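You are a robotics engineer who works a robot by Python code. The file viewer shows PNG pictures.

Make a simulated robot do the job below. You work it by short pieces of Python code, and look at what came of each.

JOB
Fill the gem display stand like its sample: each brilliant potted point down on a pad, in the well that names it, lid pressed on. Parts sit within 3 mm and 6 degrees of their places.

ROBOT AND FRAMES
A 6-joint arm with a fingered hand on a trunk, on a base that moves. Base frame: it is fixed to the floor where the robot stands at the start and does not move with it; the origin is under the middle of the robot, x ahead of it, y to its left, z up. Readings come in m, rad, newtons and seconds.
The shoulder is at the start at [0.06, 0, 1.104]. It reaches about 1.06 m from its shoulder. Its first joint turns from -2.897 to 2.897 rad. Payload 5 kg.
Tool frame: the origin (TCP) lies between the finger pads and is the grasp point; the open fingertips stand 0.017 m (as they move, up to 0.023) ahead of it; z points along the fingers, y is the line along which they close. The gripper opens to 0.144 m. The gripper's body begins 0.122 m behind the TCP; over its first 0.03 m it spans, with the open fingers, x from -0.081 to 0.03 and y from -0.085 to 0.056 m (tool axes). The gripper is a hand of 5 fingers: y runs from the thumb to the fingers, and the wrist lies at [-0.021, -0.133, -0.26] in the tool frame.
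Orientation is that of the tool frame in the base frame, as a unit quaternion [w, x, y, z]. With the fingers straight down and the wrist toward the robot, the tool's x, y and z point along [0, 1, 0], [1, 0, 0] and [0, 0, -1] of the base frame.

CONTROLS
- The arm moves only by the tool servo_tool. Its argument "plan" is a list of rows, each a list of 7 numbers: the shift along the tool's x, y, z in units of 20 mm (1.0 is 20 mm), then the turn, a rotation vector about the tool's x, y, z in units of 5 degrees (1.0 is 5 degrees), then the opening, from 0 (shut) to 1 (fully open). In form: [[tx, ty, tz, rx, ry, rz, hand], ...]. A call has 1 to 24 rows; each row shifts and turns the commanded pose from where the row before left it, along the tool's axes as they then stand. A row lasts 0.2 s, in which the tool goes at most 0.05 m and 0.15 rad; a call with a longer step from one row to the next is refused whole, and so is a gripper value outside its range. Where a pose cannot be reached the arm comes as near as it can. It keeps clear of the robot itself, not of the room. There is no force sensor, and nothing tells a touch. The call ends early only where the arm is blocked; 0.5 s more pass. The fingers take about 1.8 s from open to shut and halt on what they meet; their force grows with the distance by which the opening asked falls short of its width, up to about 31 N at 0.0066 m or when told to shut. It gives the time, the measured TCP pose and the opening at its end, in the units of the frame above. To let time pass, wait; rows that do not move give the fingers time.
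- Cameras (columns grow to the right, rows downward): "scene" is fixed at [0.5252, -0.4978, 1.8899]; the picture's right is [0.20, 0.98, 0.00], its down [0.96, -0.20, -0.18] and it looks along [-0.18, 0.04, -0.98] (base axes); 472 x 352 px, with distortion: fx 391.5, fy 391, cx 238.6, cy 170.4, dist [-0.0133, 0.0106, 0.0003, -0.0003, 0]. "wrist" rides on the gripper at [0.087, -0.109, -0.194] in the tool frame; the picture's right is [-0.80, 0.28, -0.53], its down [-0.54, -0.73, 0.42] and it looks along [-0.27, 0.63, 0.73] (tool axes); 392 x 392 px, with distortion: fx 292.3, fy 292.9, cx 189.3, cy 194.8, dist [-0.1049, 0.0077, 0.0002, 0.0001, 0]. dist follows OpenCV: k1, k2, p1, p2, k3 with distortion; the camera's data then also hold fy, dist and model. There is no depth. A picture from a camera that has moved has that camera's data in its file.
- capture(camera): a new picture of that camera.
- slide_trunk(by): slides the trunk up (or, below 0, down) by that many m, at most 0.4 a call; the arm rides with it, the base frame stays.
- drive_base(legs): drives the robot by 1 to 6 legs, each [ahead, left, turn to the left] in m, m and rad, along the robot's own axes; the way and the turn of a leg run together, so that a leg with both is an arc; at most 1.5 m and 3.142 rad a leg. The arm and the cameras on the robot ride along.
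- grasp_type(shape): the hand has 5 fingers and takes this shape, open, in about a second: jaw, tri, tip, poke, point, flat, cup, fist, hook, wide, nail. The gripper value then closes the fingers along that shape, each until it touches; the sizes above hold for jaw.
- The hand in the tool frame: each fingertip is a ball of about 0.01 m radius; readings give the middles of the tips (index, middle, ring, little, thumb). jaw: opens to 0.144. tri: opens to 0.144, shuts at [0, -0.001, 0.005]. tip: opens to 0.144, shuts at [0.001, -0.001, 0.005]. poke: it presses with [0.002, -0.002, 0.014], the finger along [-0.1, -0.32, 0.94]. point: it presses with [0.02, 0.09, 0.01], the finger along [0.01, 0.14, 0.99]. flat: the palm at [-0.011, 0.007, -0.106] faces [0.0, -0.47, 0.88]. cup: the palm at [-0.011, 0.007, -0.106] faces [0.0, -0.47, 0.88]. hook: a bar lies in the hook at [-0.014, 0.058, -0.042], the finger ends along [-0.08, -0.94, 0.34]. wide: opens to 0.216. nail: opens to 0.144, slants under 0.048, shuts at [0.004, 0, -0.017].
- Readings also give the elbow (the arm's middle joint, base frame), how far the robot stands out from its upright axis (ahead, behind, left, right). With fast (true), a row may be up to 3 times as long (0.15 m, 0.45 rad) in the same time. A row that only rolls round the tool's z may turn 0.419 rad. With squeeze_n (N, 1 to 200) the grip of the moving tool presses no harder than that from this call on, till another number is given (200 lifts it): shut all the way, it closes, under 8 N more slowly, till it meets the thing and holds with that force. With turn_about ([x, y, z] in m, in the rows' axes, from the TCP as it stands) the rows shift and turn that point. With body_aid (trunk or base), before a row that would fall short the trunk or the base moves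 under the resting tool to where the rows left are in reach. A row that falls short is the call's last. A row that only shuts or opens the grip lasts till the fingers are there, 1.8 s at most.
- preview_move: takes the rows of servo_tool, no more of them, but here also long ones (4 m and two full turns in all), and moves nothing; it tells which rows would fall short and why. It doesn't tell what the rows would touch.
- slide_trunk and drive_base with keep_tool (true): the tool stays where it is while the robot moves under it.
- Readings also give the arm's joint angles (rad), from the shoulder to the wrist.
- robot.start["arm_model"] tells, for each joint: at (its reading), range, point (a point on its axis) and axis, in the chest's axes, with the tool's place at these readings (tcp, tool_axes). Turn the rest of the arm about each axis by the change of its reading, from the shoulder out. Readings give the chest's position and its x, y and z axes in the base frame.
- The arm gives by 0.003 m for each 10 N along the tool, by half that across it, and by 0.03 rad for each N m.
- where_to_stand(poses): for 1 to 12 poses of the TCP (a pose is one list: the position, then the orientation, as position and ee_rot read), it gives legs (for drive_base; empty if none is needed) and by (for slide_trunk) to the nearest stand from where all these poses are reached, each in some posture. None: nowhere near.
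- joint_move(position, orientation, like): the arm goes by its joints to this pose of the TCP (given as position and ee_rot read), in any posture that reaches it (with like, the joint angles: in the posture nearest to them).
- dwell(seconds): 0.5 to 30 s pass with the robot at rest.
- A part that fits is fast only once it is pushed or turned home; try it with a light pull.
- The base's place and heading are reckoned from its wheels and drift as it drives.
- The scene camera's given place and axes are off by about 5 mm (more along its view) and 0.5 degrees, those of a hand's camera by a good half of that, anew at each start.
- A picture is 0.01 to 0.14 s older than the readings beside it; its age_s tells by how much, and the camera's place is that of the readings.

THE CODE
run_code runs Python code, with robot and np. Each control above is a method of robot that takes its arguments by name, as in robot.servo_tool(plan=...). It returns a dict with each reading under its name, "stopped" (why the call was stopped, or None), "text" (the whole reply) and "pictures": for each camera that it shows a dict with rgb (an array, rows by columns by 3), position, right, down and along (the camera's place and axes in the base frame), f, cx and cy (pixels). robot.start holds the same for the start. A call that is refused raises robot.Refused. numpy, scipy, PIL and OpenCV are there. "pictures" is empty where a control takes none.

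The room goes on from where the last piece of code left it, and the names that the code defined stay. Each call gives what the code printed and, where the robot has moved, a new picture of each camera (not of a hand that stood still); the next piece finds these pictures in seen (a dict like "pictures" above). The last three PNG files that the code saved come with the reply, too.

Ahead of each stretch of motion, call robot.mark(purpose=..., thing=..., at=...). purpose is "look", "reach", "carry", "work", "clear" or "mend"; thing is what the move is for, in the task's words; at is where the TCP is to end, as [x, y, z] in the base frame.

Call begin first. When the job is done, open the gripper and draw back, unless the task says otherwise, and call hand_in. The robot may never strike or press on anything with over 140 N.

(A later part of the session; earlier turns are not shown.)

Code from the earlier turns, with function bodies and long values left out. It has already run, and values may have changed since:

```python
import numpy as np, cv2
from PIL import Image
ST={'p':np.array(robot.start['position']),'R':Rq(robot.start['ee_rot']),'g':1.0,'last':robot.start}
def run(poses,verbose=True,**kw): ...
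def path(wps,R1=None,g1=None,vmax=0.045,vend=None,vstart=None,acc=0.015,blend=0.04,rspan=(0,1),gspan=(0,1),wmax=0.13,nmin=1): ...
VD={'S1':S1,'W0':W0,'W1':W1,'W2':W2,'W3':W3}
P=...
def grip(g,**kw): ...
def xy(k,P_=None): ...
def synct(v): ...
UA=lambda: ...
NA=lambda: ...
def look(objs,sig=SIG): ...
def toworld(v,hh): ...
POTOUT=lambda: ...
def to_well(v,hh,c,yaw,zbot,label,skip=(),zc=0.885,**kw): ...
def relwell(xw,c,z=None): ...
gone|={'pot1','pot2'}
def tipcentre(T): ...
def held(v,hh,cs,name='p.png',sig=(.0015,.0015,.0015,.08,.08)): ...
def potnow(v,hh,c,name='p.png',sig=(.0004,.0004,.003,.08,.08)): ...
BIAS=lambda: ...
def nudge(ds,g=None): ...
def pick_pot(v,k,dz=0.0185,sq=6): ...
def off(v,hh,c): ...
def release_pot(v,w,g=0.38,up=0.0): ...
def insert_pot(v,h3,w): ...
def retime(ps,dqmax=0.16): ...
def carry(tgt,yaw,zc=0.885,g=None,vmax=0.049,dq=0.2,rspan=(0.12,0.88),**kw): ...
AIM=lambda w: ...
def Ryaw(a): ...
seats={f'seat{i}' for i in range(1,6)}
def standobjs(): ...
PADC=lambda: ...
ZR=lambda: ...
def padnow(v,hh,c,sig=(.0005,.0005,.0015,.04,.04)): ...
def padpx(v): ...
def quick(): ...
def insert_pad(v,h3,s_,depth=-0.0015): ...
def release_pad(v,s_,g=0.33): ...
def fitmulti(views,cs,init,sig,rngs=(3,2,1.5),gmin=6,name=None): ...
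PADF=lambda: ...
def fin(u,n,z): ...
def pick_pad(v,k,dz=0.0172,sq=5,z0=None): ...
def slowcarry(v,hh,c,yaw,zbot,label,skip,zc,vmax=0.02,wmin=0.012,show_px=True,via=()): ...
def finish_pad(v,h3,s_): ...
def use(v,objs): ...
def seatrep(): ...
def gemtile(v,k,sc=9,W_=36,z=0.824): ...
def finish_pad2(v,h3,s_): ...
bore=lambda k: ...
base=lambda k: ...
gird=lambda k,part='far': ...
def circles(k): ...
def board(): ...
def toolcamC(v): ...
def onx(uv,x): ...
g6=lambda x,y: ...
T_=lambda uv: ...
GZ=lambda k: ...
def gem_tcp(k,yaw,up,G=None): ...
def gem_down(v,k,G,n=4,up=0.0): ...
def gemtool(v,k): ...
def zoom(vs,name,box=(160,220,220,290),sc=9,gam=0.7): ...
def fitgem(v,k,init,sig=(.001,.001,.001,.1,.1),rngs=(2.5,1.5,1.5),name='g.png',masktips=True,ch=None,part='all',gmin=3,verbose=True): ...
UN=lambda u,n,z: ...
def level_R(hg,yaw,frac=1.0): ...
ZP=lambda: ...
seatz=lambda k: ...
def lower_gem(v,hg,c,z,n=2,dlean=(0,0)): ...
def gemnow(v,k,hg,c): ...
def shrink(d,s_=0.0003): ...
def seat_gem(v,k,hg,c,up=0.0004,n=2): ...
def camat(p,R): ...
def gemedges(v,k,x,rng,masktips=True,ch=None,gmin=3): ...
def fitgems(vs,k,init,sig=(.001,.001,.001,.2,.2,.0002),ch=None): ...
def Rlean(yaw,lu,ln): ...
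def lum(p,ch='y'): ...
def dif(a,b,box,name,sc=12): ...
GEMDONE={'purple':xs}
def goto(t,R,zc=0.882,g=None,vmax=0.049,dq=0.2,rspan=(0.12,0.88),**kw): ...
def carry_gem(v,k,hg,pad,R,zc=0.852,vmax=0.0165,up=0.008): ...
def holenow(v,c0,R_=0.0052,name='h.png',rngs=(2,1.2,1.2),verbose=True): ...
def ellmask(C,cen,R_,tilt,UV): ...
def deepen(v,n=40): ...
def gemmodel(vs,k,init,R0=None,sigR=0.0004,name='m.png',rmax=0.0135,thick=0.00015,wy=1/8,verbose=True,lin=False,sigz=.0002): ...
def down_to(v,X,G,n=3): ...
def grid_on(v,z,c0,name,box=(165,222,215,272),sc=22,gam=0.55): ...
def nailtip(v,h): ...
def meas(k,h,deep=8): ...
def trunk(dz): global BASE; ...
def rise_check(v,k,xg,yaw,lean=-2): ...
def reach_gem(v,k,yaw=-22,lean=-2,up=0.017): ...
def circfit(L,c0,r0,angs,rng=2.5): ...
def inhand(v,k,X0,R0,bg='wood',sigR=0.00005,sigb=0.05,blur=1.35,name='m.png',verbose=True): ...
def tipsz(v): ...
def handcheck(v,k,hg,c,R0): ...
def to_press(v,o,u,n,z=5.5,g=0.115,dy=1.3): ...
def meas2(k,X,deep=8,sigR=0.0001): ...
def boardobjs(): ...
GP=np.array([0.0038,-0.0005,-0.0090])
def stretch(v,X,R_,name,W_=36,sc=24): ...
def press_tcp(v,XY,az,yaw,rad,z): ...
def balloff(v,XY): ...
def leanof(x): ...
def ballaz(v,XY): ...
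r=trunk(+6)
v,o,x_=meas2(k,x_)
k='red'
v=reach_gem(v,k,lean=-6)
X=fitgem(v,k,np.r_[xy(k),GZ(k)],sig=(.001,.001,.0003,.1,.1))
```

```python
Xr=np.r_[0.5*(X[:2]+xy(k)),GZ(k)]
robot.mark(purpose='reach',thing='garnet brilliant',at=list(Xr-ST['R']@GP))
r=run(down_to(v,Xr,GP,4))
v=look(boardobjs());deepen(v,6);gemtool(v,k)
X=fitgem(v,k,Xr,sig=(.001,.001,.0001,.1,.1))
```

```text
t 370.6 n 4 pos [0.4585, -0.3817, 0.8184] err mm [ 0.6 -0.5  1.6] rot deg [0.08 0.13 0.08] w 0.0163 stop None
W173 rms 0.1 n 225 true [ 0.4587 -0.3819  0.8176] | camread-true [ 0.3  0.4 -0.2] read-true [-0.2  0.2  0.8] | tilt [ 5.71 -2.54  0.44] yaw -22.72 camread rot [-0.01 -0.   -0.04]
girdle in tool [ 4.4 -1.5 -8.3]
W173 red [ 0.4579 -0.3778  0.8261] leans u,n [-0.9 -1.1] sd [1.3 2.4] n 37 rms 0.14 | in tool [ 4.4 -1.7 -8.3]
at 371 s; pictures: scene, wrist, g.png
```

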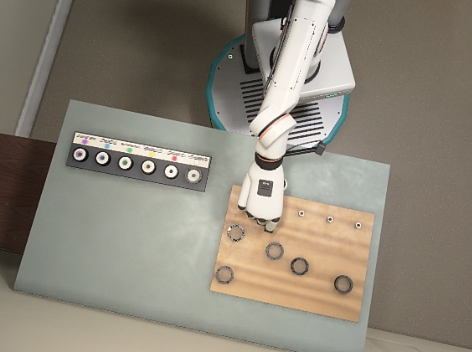

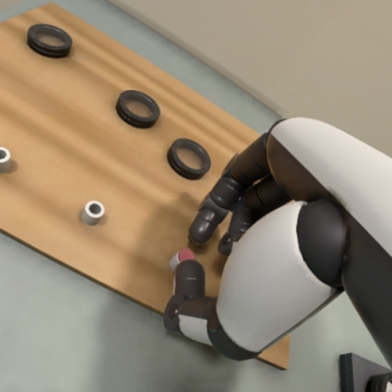

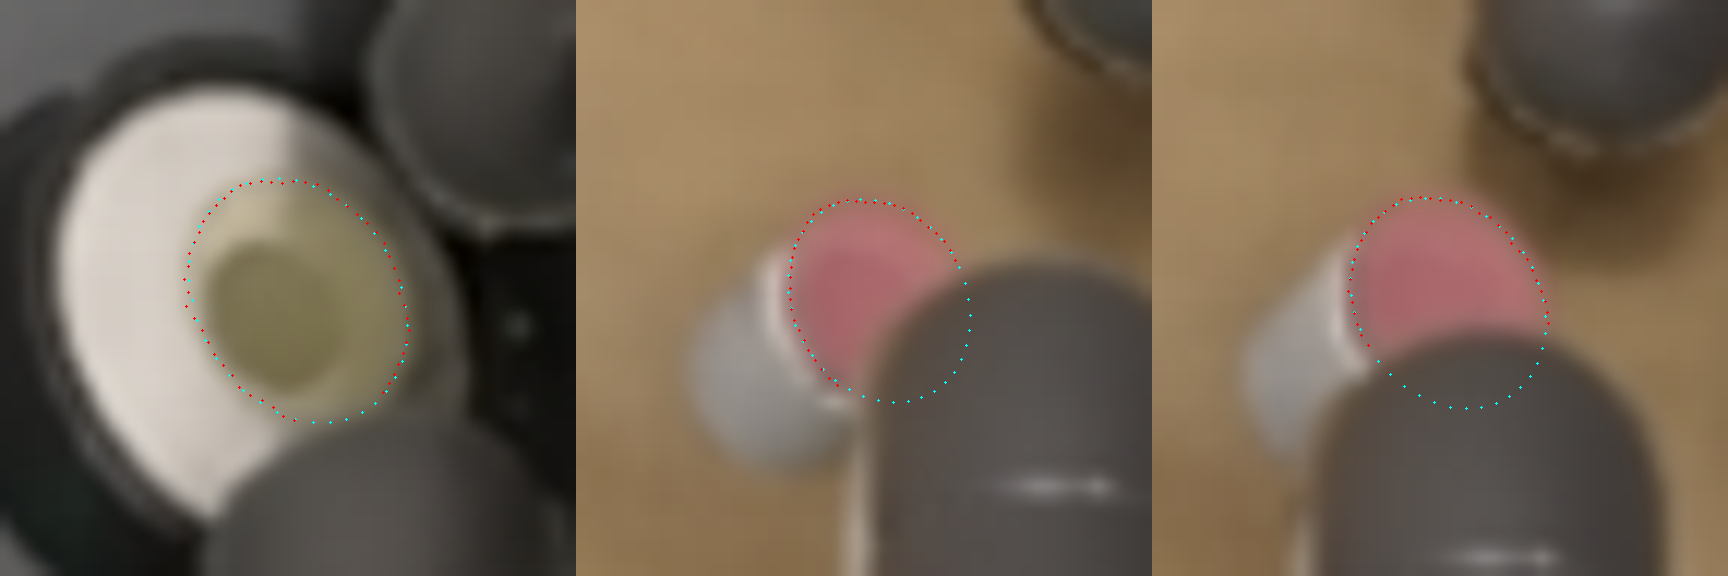

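```python
synct(v)
r=run(nudge([(0.4,-0.9,-0.5)]))
v=look(boardobjs());gemtool(v,k)
```

```text
t 371.0 n 1 pos [0.4595, -0.3812, 0.8171] err mm [1.5 0.  0. ] rot deg [0.04 0.09 0.1 ] w 0.0163 stop None
W174 rms 0.1 n 225 true [ 0.4591 -0.381   0.8176] | camread-true [-0.9 -0.8  1. ] read-true [ 0.4 -0.2 -0.5] | tilt [ 5.64 -2.52  0.44] yaw -22.69 camread rot [-0.09  0.02  0.02]
girdle in tool [ 3.4 -1.5 -8.4]
at 371 s; pictures: scene, wrist
```

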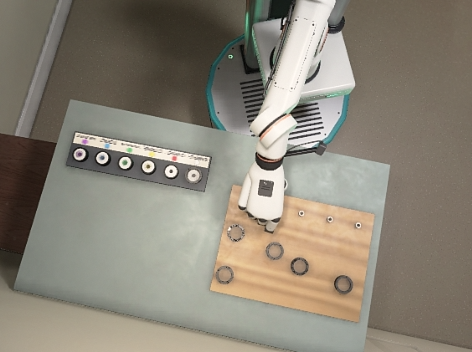

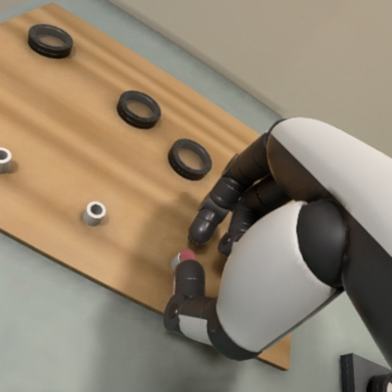

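```python
synct(v)
r=run(nudge([(-0.2,-1.2,-0.6)]))
v=look(boardobjs());gemtool(v,k)
```

```text
t 371.4 n 1 pos [0.4583, -0.3803, 0.8163] err mm [ 0.4  0.4 -0.7] rot deg [0.11 0.07 0.08] w 0.0163 stop None
W175 rms 0.1 n 226 true [ 0.4587 -0.3808  0.8167] | camread-true [-0.6  0.5 -0.6] read-true [-0.4  0.5 -0.4] | tilt [ 5.71 -2.56  0.45] yaw -22.68 camread rot [0.02 0.01 0.02]
girdle in tool [ 3.5 -0.9 -9.2]
at 371 s; pictures: scene, wrist
```

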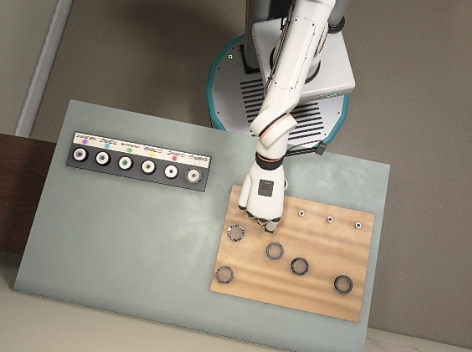

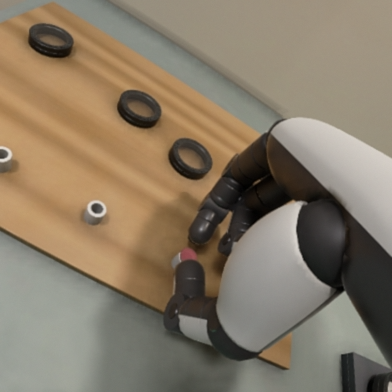

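```python
synct(v)
r=run(grip(0)+grip(0),squeeze_n=3);print(r['fingertips'][0],r['fingertips'][4])
gone.add(k)
robot.mark(purpose='carry',thing='garnet brilliant',at=list(np.r_[xy('inpad5'),0.826]))
r=run(nudge([(0,0,1.5),(0,0,3.5),(0,0,6),(0,0,4)]));print(r['fingertips'][0],r['fingertips'][4])
v=look(boardobjs());deepen(v,10)
hg=np.array([0.0039,-0.0004,-0.0093,np.sin(np.radians(8.5)),0.07,-np.cos(np.radians(8.5))])
X=toworld(v,hg);print(X)
x=inhand(v,k,X[:3],P[k+'R'])
xg=fitgem(v,k,X[:3],sig=(.001,.001,.0003,.2,.2))
```

```text
t 372.8 n 2 pos [0.4583, -0.3804, 0.8163] err mm [-0.4  0.4 -0.4] rot deg [0.04 0.11 0.06] w 0.0041 stop None
[0.0047, 0.0119, -0.0148] [0.0035, -0.0148, -0.0179]
t 374.0 n 4 pos [0.459, -0.3811, 0.8316] err mm [ 0.3 -0.3 -0.1] rot deg [-0.15 -0.02  0.05] w 0.0041 stop None
[0.0047, 0.0119, -0.0148] [0.0035, -0.0148, -0.0179]
W176 rms 0.18 n 226 true [ 0.4588 -0.3807  0.8325] | camread-true [1.5 0.7 0.9] read-true [ 0.2 -0.4 -0.9] | tilt [ 5.66 -2.52  0.44] yaw -22.72 camread rot [-0.04 -0.02  0.05]
[ 0.45893553 -0.37764221  0.84208067 -0.03772122  0.01329922]
W176 red R 7.09 blur 1.23 LEANS u,n [ 2.2 -3.7] sd [0.8 1.2] rms 0.8 in tool [ 3.6 -1.2 -9.4] thumb [ 1.1 -1.5 14.1] index [-0.1 -2.7 13.6]
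W176 red [ 0.4584 -0.3779  0.8421] leans u,n [ 9.  -5.5] sd [3.9 9. ] n 13 rms 0.14 | in tool [ 3.4 -0.8 -9.4]
at 374 s; pictures: scene, wrist, m.png, g.png
```

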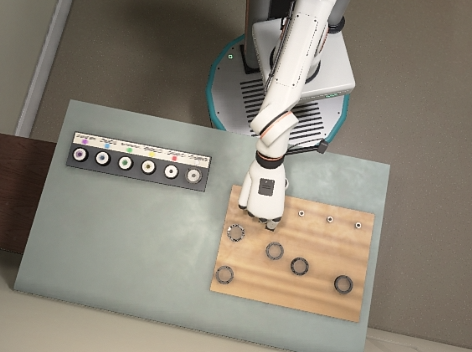

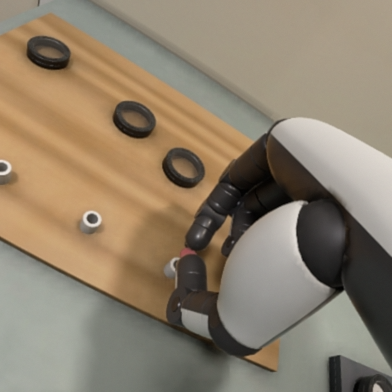

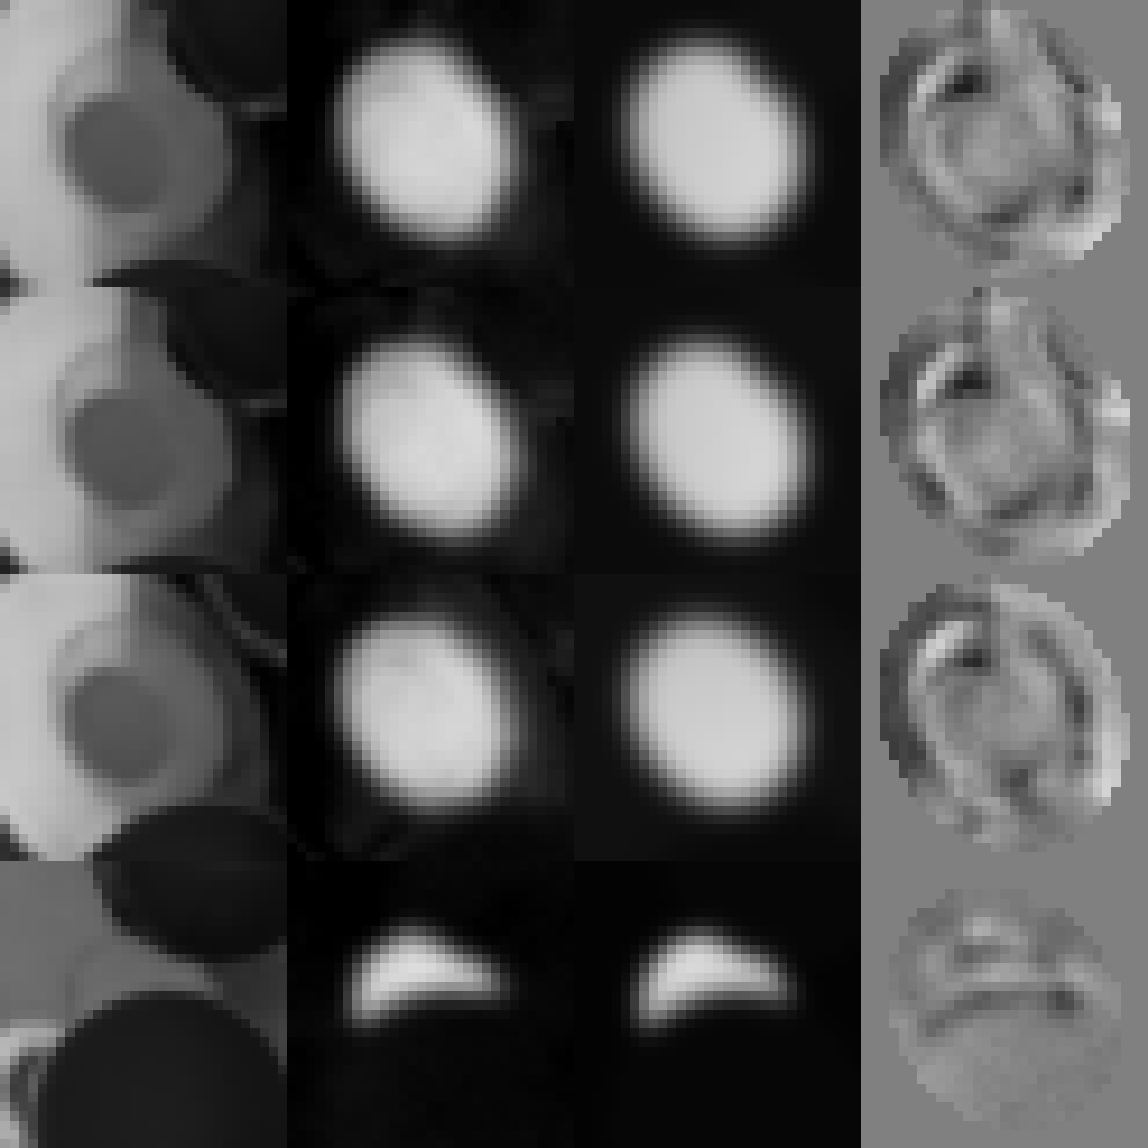

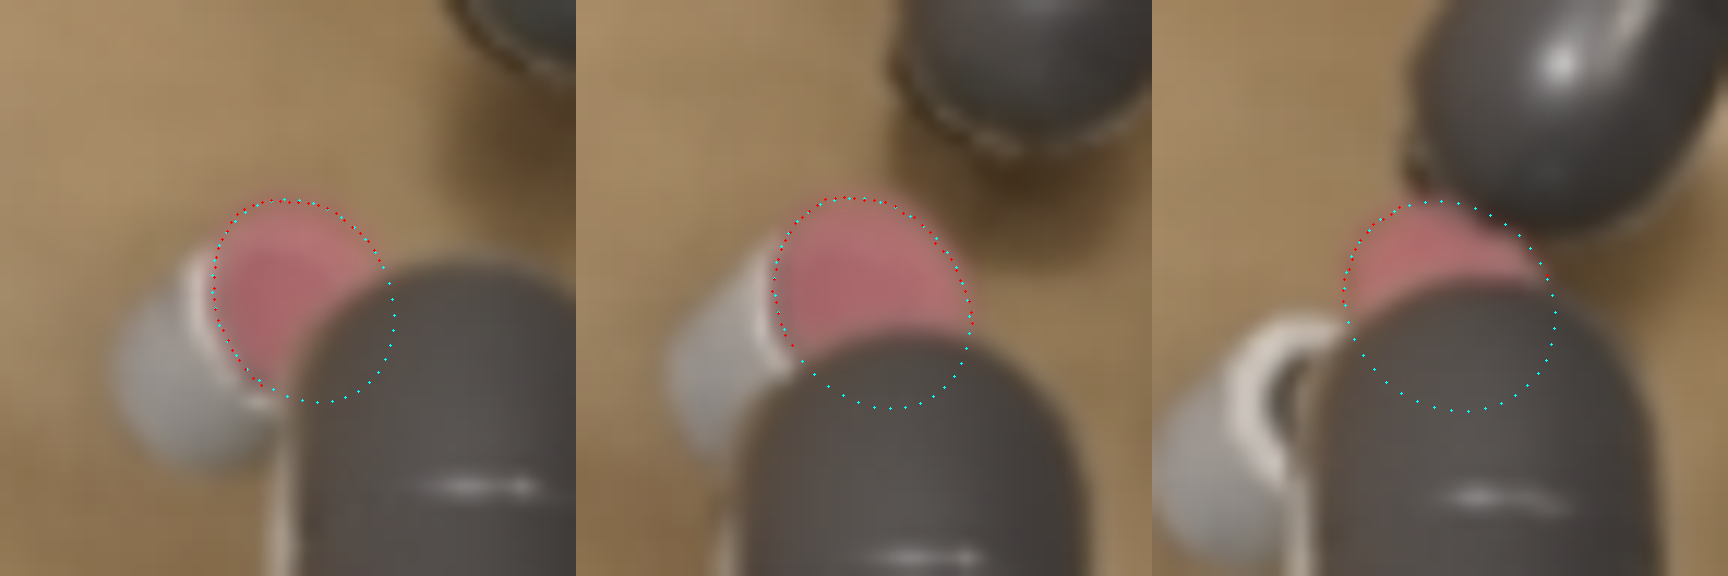

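```python
hg=np.array([0.0036,-0.0011,-0.0094,np.sin(np.radians(8.2)),0.065,-np.cos(np.radians(8.2))])
c=xy('inpad5');Rp=Rlean(-22,-8,0.5)
robot.mark(purpose='carry',thing='garnet brilliant',at=list(np.r_[c,seatz(k)+0.002]-Rp@hg[:3]))
seats.discard('inpad5')
v=carry_gem(v,k,hg,'inpad5',Rp,up=0.008)
deepen(v,8)
x=handcheck(v,k,hg,c,P[k+'R'])
```

```text
23 rows
23 every row is in reach | min q6 0.61 max dq [0.04 0.03 0.   0.03 0.03 0.03 0.06]
t 379.2 n 23 pos [0.3071, -0.6353, 0.8315] err mm [-1.3 -0.6  0.5] rot deg [ 0.18  0.24 -0.19] w 0.004 stop None
W177 rms 0.2 n 276 true [ 0.3074 -0.6351  0.8304] | camread-true [-1.3 -0.3  1.1] read-true [-0.3 -0.2  1.1] | tilt [ 7.75 -2.36  0.51] yaw -22.62 camread rot [-0.03  0.02 -0.02]
W177 red R 7.17 blur 1.19 LEANS u,n [8.2 7.8] sd [0.8 0.9] rms 1.55 in tool [ 3.6 -0.8 -9.4] thumb [ 2.1 -2.  13.8] index [ 2.9  0.6 11.8]
   rel place u,n,z mm [-0.7 -0.8  7.4] top leans to u,n deg [0.1 0.5]
   rel place u,n,z mm [-0.7 -0.5  7.5] top leans to u,n deg [8.2 7.8]
ball centres above pad [15.8 17.2] TCP z 0.8304
at 379 s; pictures: scene, wrist, m.png
```

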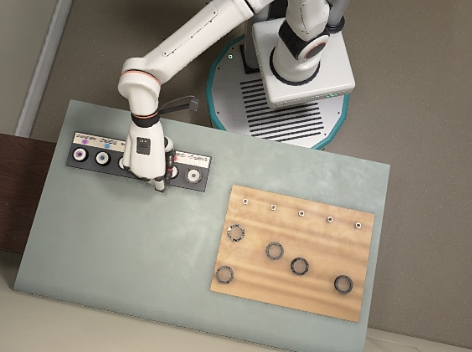

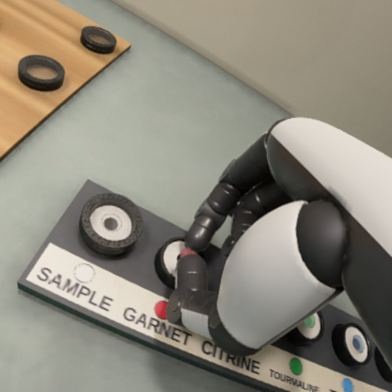

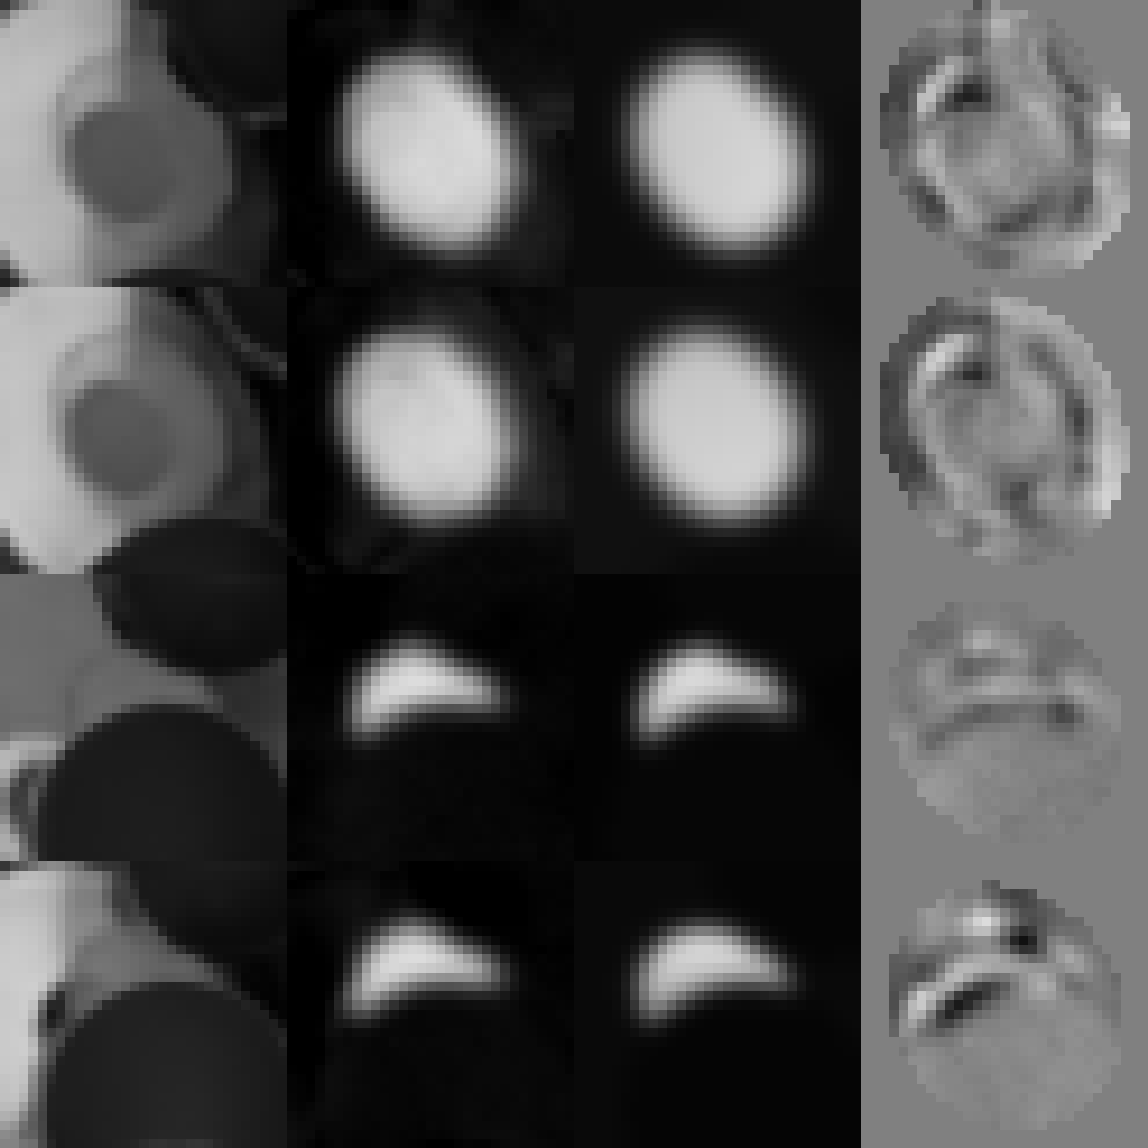

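```python
r=run(lower_gem(v,hg,c,seatz(k)+0.0035,n=2))
v=look(standobjs());deepen(v,8)
x=handcheck(v,k,hg,c,P[k+'R'])
def crop(w,cx,cy,W=40,sc=12,gam=0.7):
    a=VD[w]['rgbf'][cy-W//2:cy+W//2,cx-W//2:cx+W//2];return np.array(Image.fromarray((255*(np.clip(a,0,255)/255)**gam).astype(np.uint8)).resize((W*sc,W*sc),Image.BICUBIC))
Image.fromarray(np.hstack([crop(w,188,252) for w in ('W176','W177',v)])).save('z.png')
```

```text
t 380.0 n 2 pos [0.3061, -0.6338, 0.8267] err mm [-2.3  0.9  0.2] rot deg [-0.06  0.1  -0.  ] w 0.004 stop None
W178 rms 0.2 n 275 true [ 0.308  -0.6333  0.8262] | camread-true [-0.4 -0.7  0.8] read-true [-1.9 -0.5  0.5] | tilt [ 7.72 -2.37  0.51] yaw -22.61 camread rot [-0.02 -0.04 -0.01]
W178 red R 7.12 blur 1.19 LEANS u,n [ 2.9 -1.2] sd [0.8 1.3] rms 1.08 in tool [ 3.5 -1.  -9.4] thumb [ 1.9  1.5 17.1] index [-1.  -1.3 12.1]
   rel place u,n,z mm [ 1.1 -0.9  3.2] top leans to u,n deg [0.1 0.5]
   rel place u,n,z mm [ 1.  -0.8  3.2] top leans to u,n deg [ 2.9 -1.2]
ball centres above pad [11.6 13. ] TCP z 0.8262
at 380 s; pictures: scene, wrist, m.png, z.png
```

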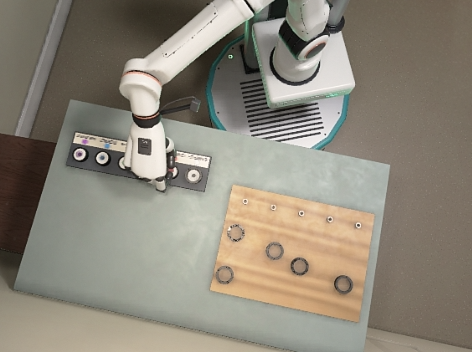

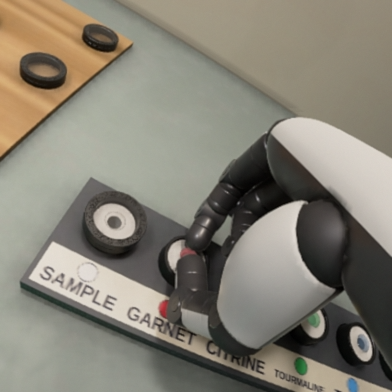

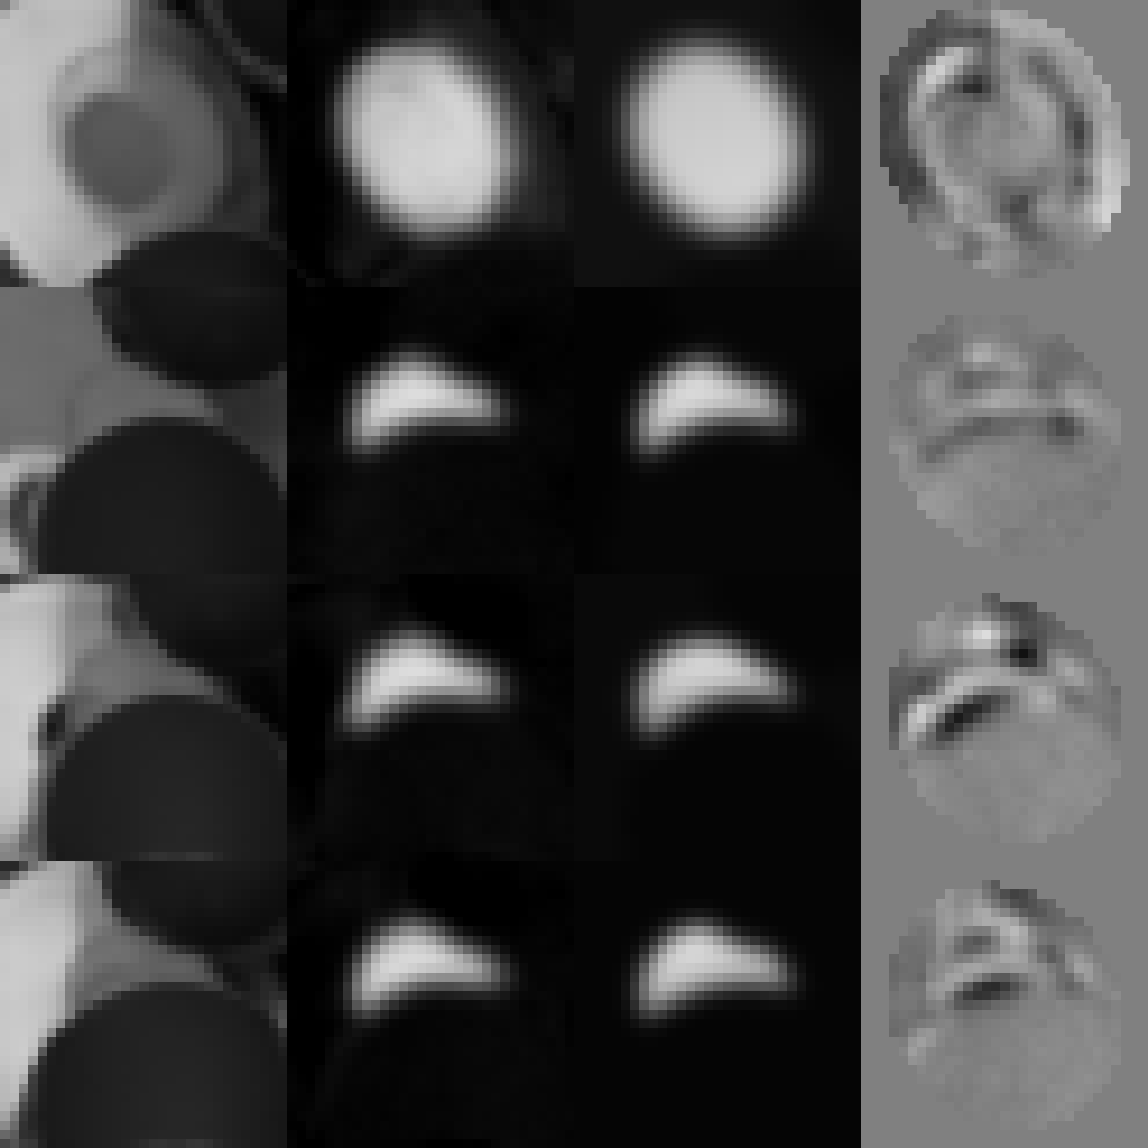

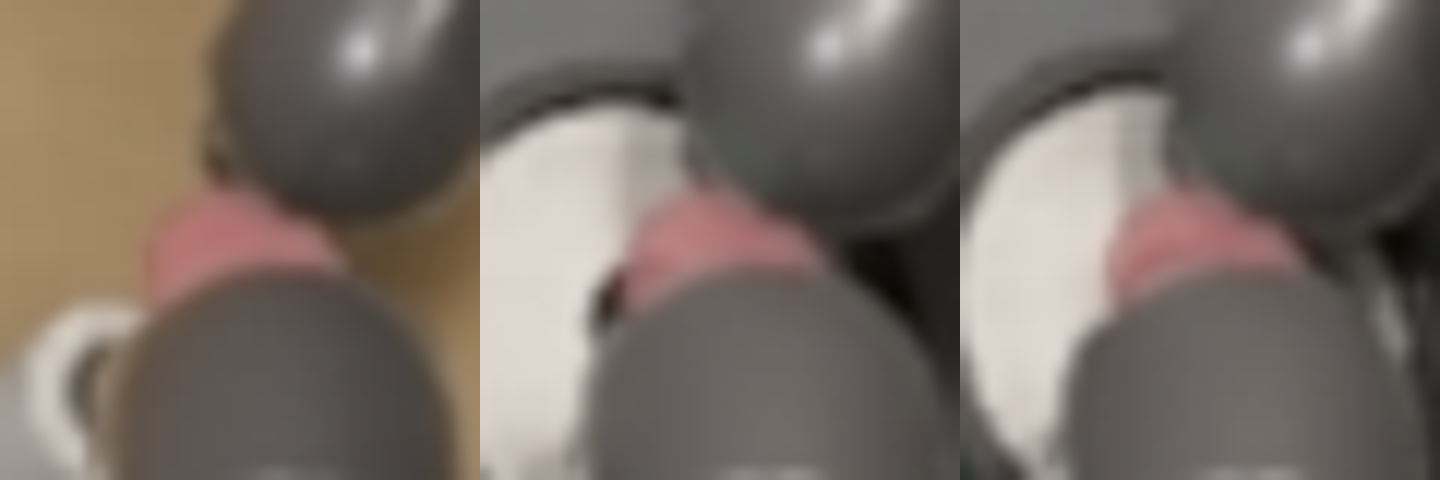

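```python
synct(v)
r=run(nudge([(-0.7,0.7,0.1)]))
v=look(standobjs())
relwell(toworld(v,hg),c,seatz(k));tipsz(v)
```

```text
t 380.5 n 1 pos [0.3086, -0.6356, 0.8275] err mm [ 0.2 -1.4  1.2] rot deg [-0.03  0.12 -0.01] w 0.004 stop None
W179 rms 0.23 n 281 true [ 0.3089 -0.6353  0.8265] | camread-true [-0.6  0.5  0.2] read-true [-0.3 -0.3  1. ] | tilt [ 7.76 -2.39  0.51] yaw -22.6 camread rot [ 0.04 -0.07  0.03]
   rel place u,n,z mm [-0.4  0.8  3.5] top leans to u,n deg [0.1 0.5]
ball centres above pad [11.9 13.3] TCP z 0.8265
at 381 s; pictures: scene, wrist
```

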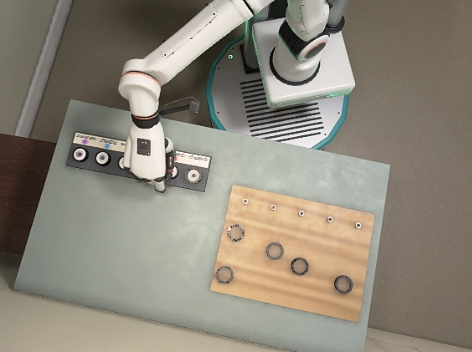

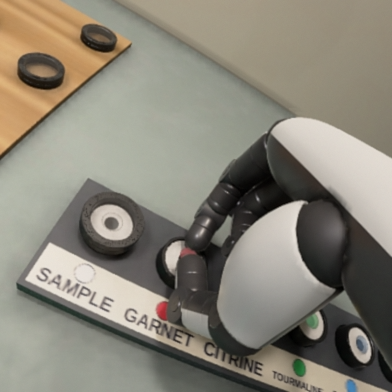

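```python
synct(v)
r=run(nudge([(0.2,-0.4,-0.3)]))
v=look(standobjs())
relwell(toworld(v,hg),c,seatz(k));tipsz(v)
```

```text
t 380.9 n 1 pos [0.3075, -0.6356, 0.8277] err mm [-1.2 -0.6  1.5] rot deg [-0.1  -0.03  0.03] w 0.004 stop None
W180 rms 0.24 n 279 true [ 0.3084 -0.6347  0.827 ] | camread-true [-0.1  0.   0.1] read-true [-0.9 -0.9  0.7] | tilt [ 7.74 -2.39  0.51] yaw -22.6 camread rot [ 0.03 -0.02 -0.01]
   rel place u,n,z mm [-0. -0.  4.] top leans to u,n deg [0.1 0.5]
ball centres above pad [12.4 13.8] TCP z 0.827
at 381 s; pictures: scene, wrist
```

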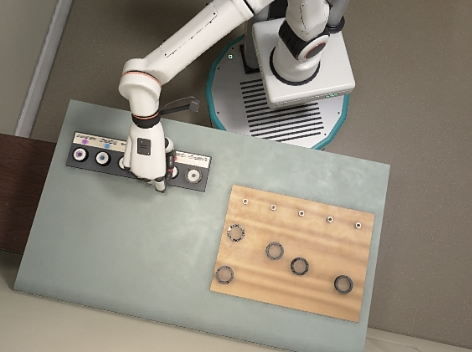

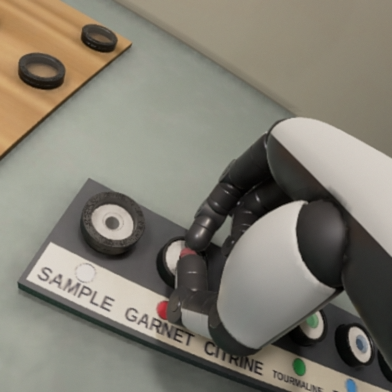

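```python
synct(v)
robot.mark(purpose='clear',thing='garnet brilliant',at=list(ST['p']))
r=run(grip(0.1))
v,o,x_=meas2(k,np.r_[c,0]);ballaz(v,x_[:2])
```

```text
t 382.4 n 1 pos [0.3075, -0.6356, 0.8276] err mm [-0.9 -0.9  0.6] rot deg [-0.08 -0.03  0.03] w 0.015 stop None
W181 rms 0.2 n 275 true [ 0.3084 -0.6347  0.827 ] | camread-true [-0.2  0.  -0.1] read-true [-0.9 -0.9  0.6] | tilt [ 7.76 -2.35  0.51] yaw -22.6 camread rot [ 0.03 -0.04 -0.  ]
   centre from pad start 0.55 0.25 R 6.83 LEAN model [-3.5 -3.3] edges [-5.9 -0.7]
nail tip from hole u,n, above pad [-1.2 13.5  1. ]
index az -26 rad 18.0 h 13.3 | thumb az 165 rad 18.2 h 14.1 |
at 382 s; pictures: scene, wrist, m.png, g.png
```

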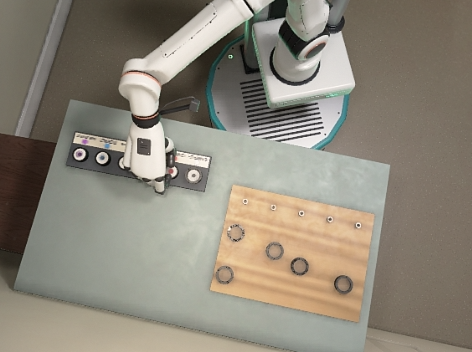

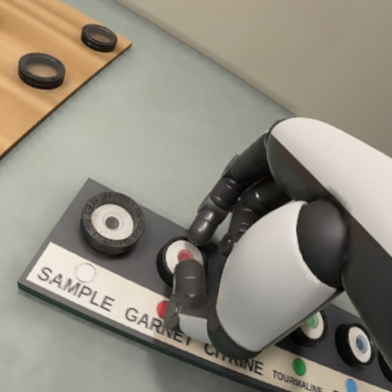

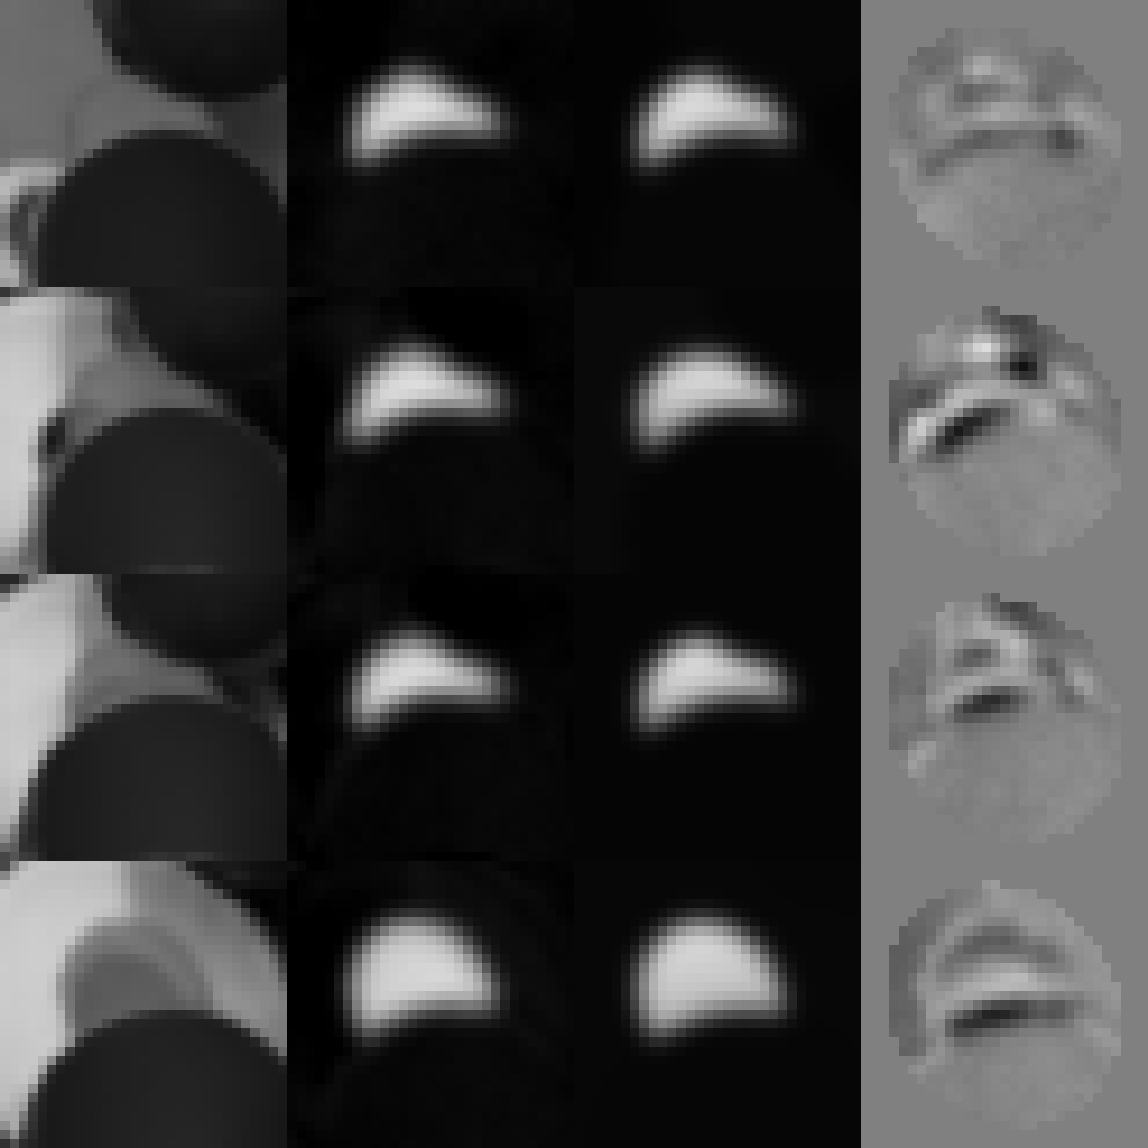

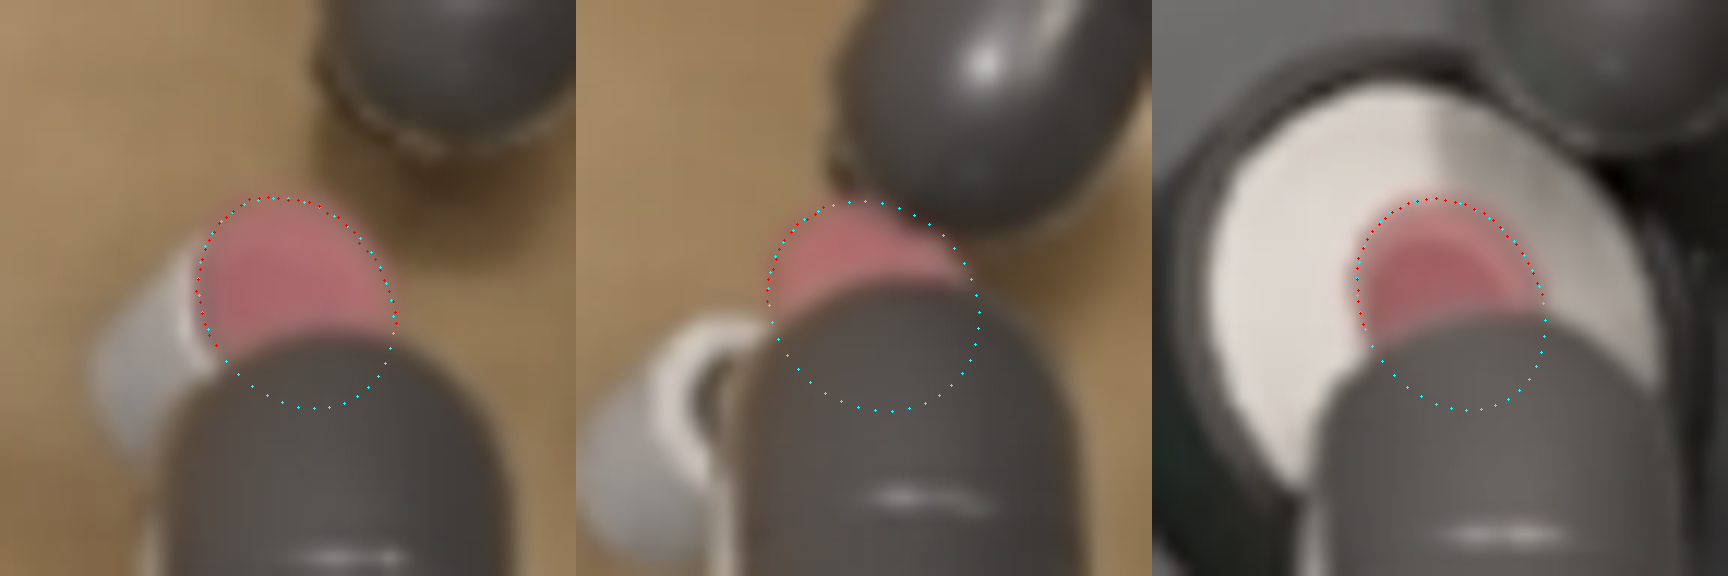

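```python
synct(v)
t=np.r_[x_[:2]-0.011*UA()[:2]-0.003*NA()[:2],0.860]
robot.mark(purpose='clear',thing='garnet brilliant',at=list(t))
ps=path([ST['p']+[0,0,0.014],t],Rlean(-22,-2,0),0.115,vmax=0.015,acc=0.006,vstart=0.003,blend=0.01,rspan=(0.3,1),gspan=(0.4,1))
r=run(ps);v=look(standobjs());deepen(v,12)
xe=fitgem(v,k,np.r_[x_[:2],seatz(k)],sig=(.001,.001,.0002,.2,.2),masktips=False)
xs=fitgems([v],k,xe[:3],sig=(.001,.001,.0002,.2,.2,.0004));xm=gemmodel([v],k,xs[:3]);xm=gemmodel([v],k,xs[:3],lin=True)
xs=fitgems(['W181',v],k,xe[:3],sig=(.001,.001,.0002,.2,.2,.0004))
```

```text
t 383.8 n 5 pos [0.3011, -0.6403, 0.8591] err mm [-0.1  0.3 -0.9] rot deg [-0.07 -0.46 -0.2 ] w 0.0168 stop None
W182 rms 0.19 n 277 true [ 0.3014 -0.6401  0.8588] | camread-true [-0.8 -0.2  0.6] read-true [-0.3 -0.2  0.3] | tilt [ 1.86 -1.24  0.16] yaw -22.34 camread rot [-0.03 -0.01  0.02]
W182 red [ 0.3081 -0.6317  0.8327] leans u,n [-6.6  1.3] sd [1.2 1.4] n 60 rms 0.15 | in tool [ 9.3  0.9 26.7]
['W182'] red [ 0.3081 -0.6317  0.8327] R 6.91 leans u,n [-4.7 -1.1] sd [1.7 1.6] [0.11 0.13 0.2 ] n [60]
['W182'] red [ 0.3078 -0.6317  0.8328] R 6.64 LEANS u,n [-3.2  0.3] sd [0.3 0.3] blur [ 0.78  1.25 -0.48] rms 2.24 shadow [ 0.9 -1.6  0.3] 1.19 hole u,n [ 0.72  0.54 -0.13]
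['W182'] red [ 0.3078 -0.6319  0.8325] R 6.61 LEANS u,n [-2.6  0.4] sd [0.2 0.2] blur [ 0.77  1.33 -0.27] rms 2.02 shadow [ 0.6 -1.4  0. ] 1.1 hole u,n [0.5  0.52 0.1 ]
['W181', 'W182'] red [ 0.3081 -0.6317  0.8327] R 6.92 leans u,n [-4.2 -1.1] sd [1.3 1.4] [0.1  0.12 0.2 ] n [34, 60]
at 384 s; pictures: scene, wrist, g.png, m.png
```

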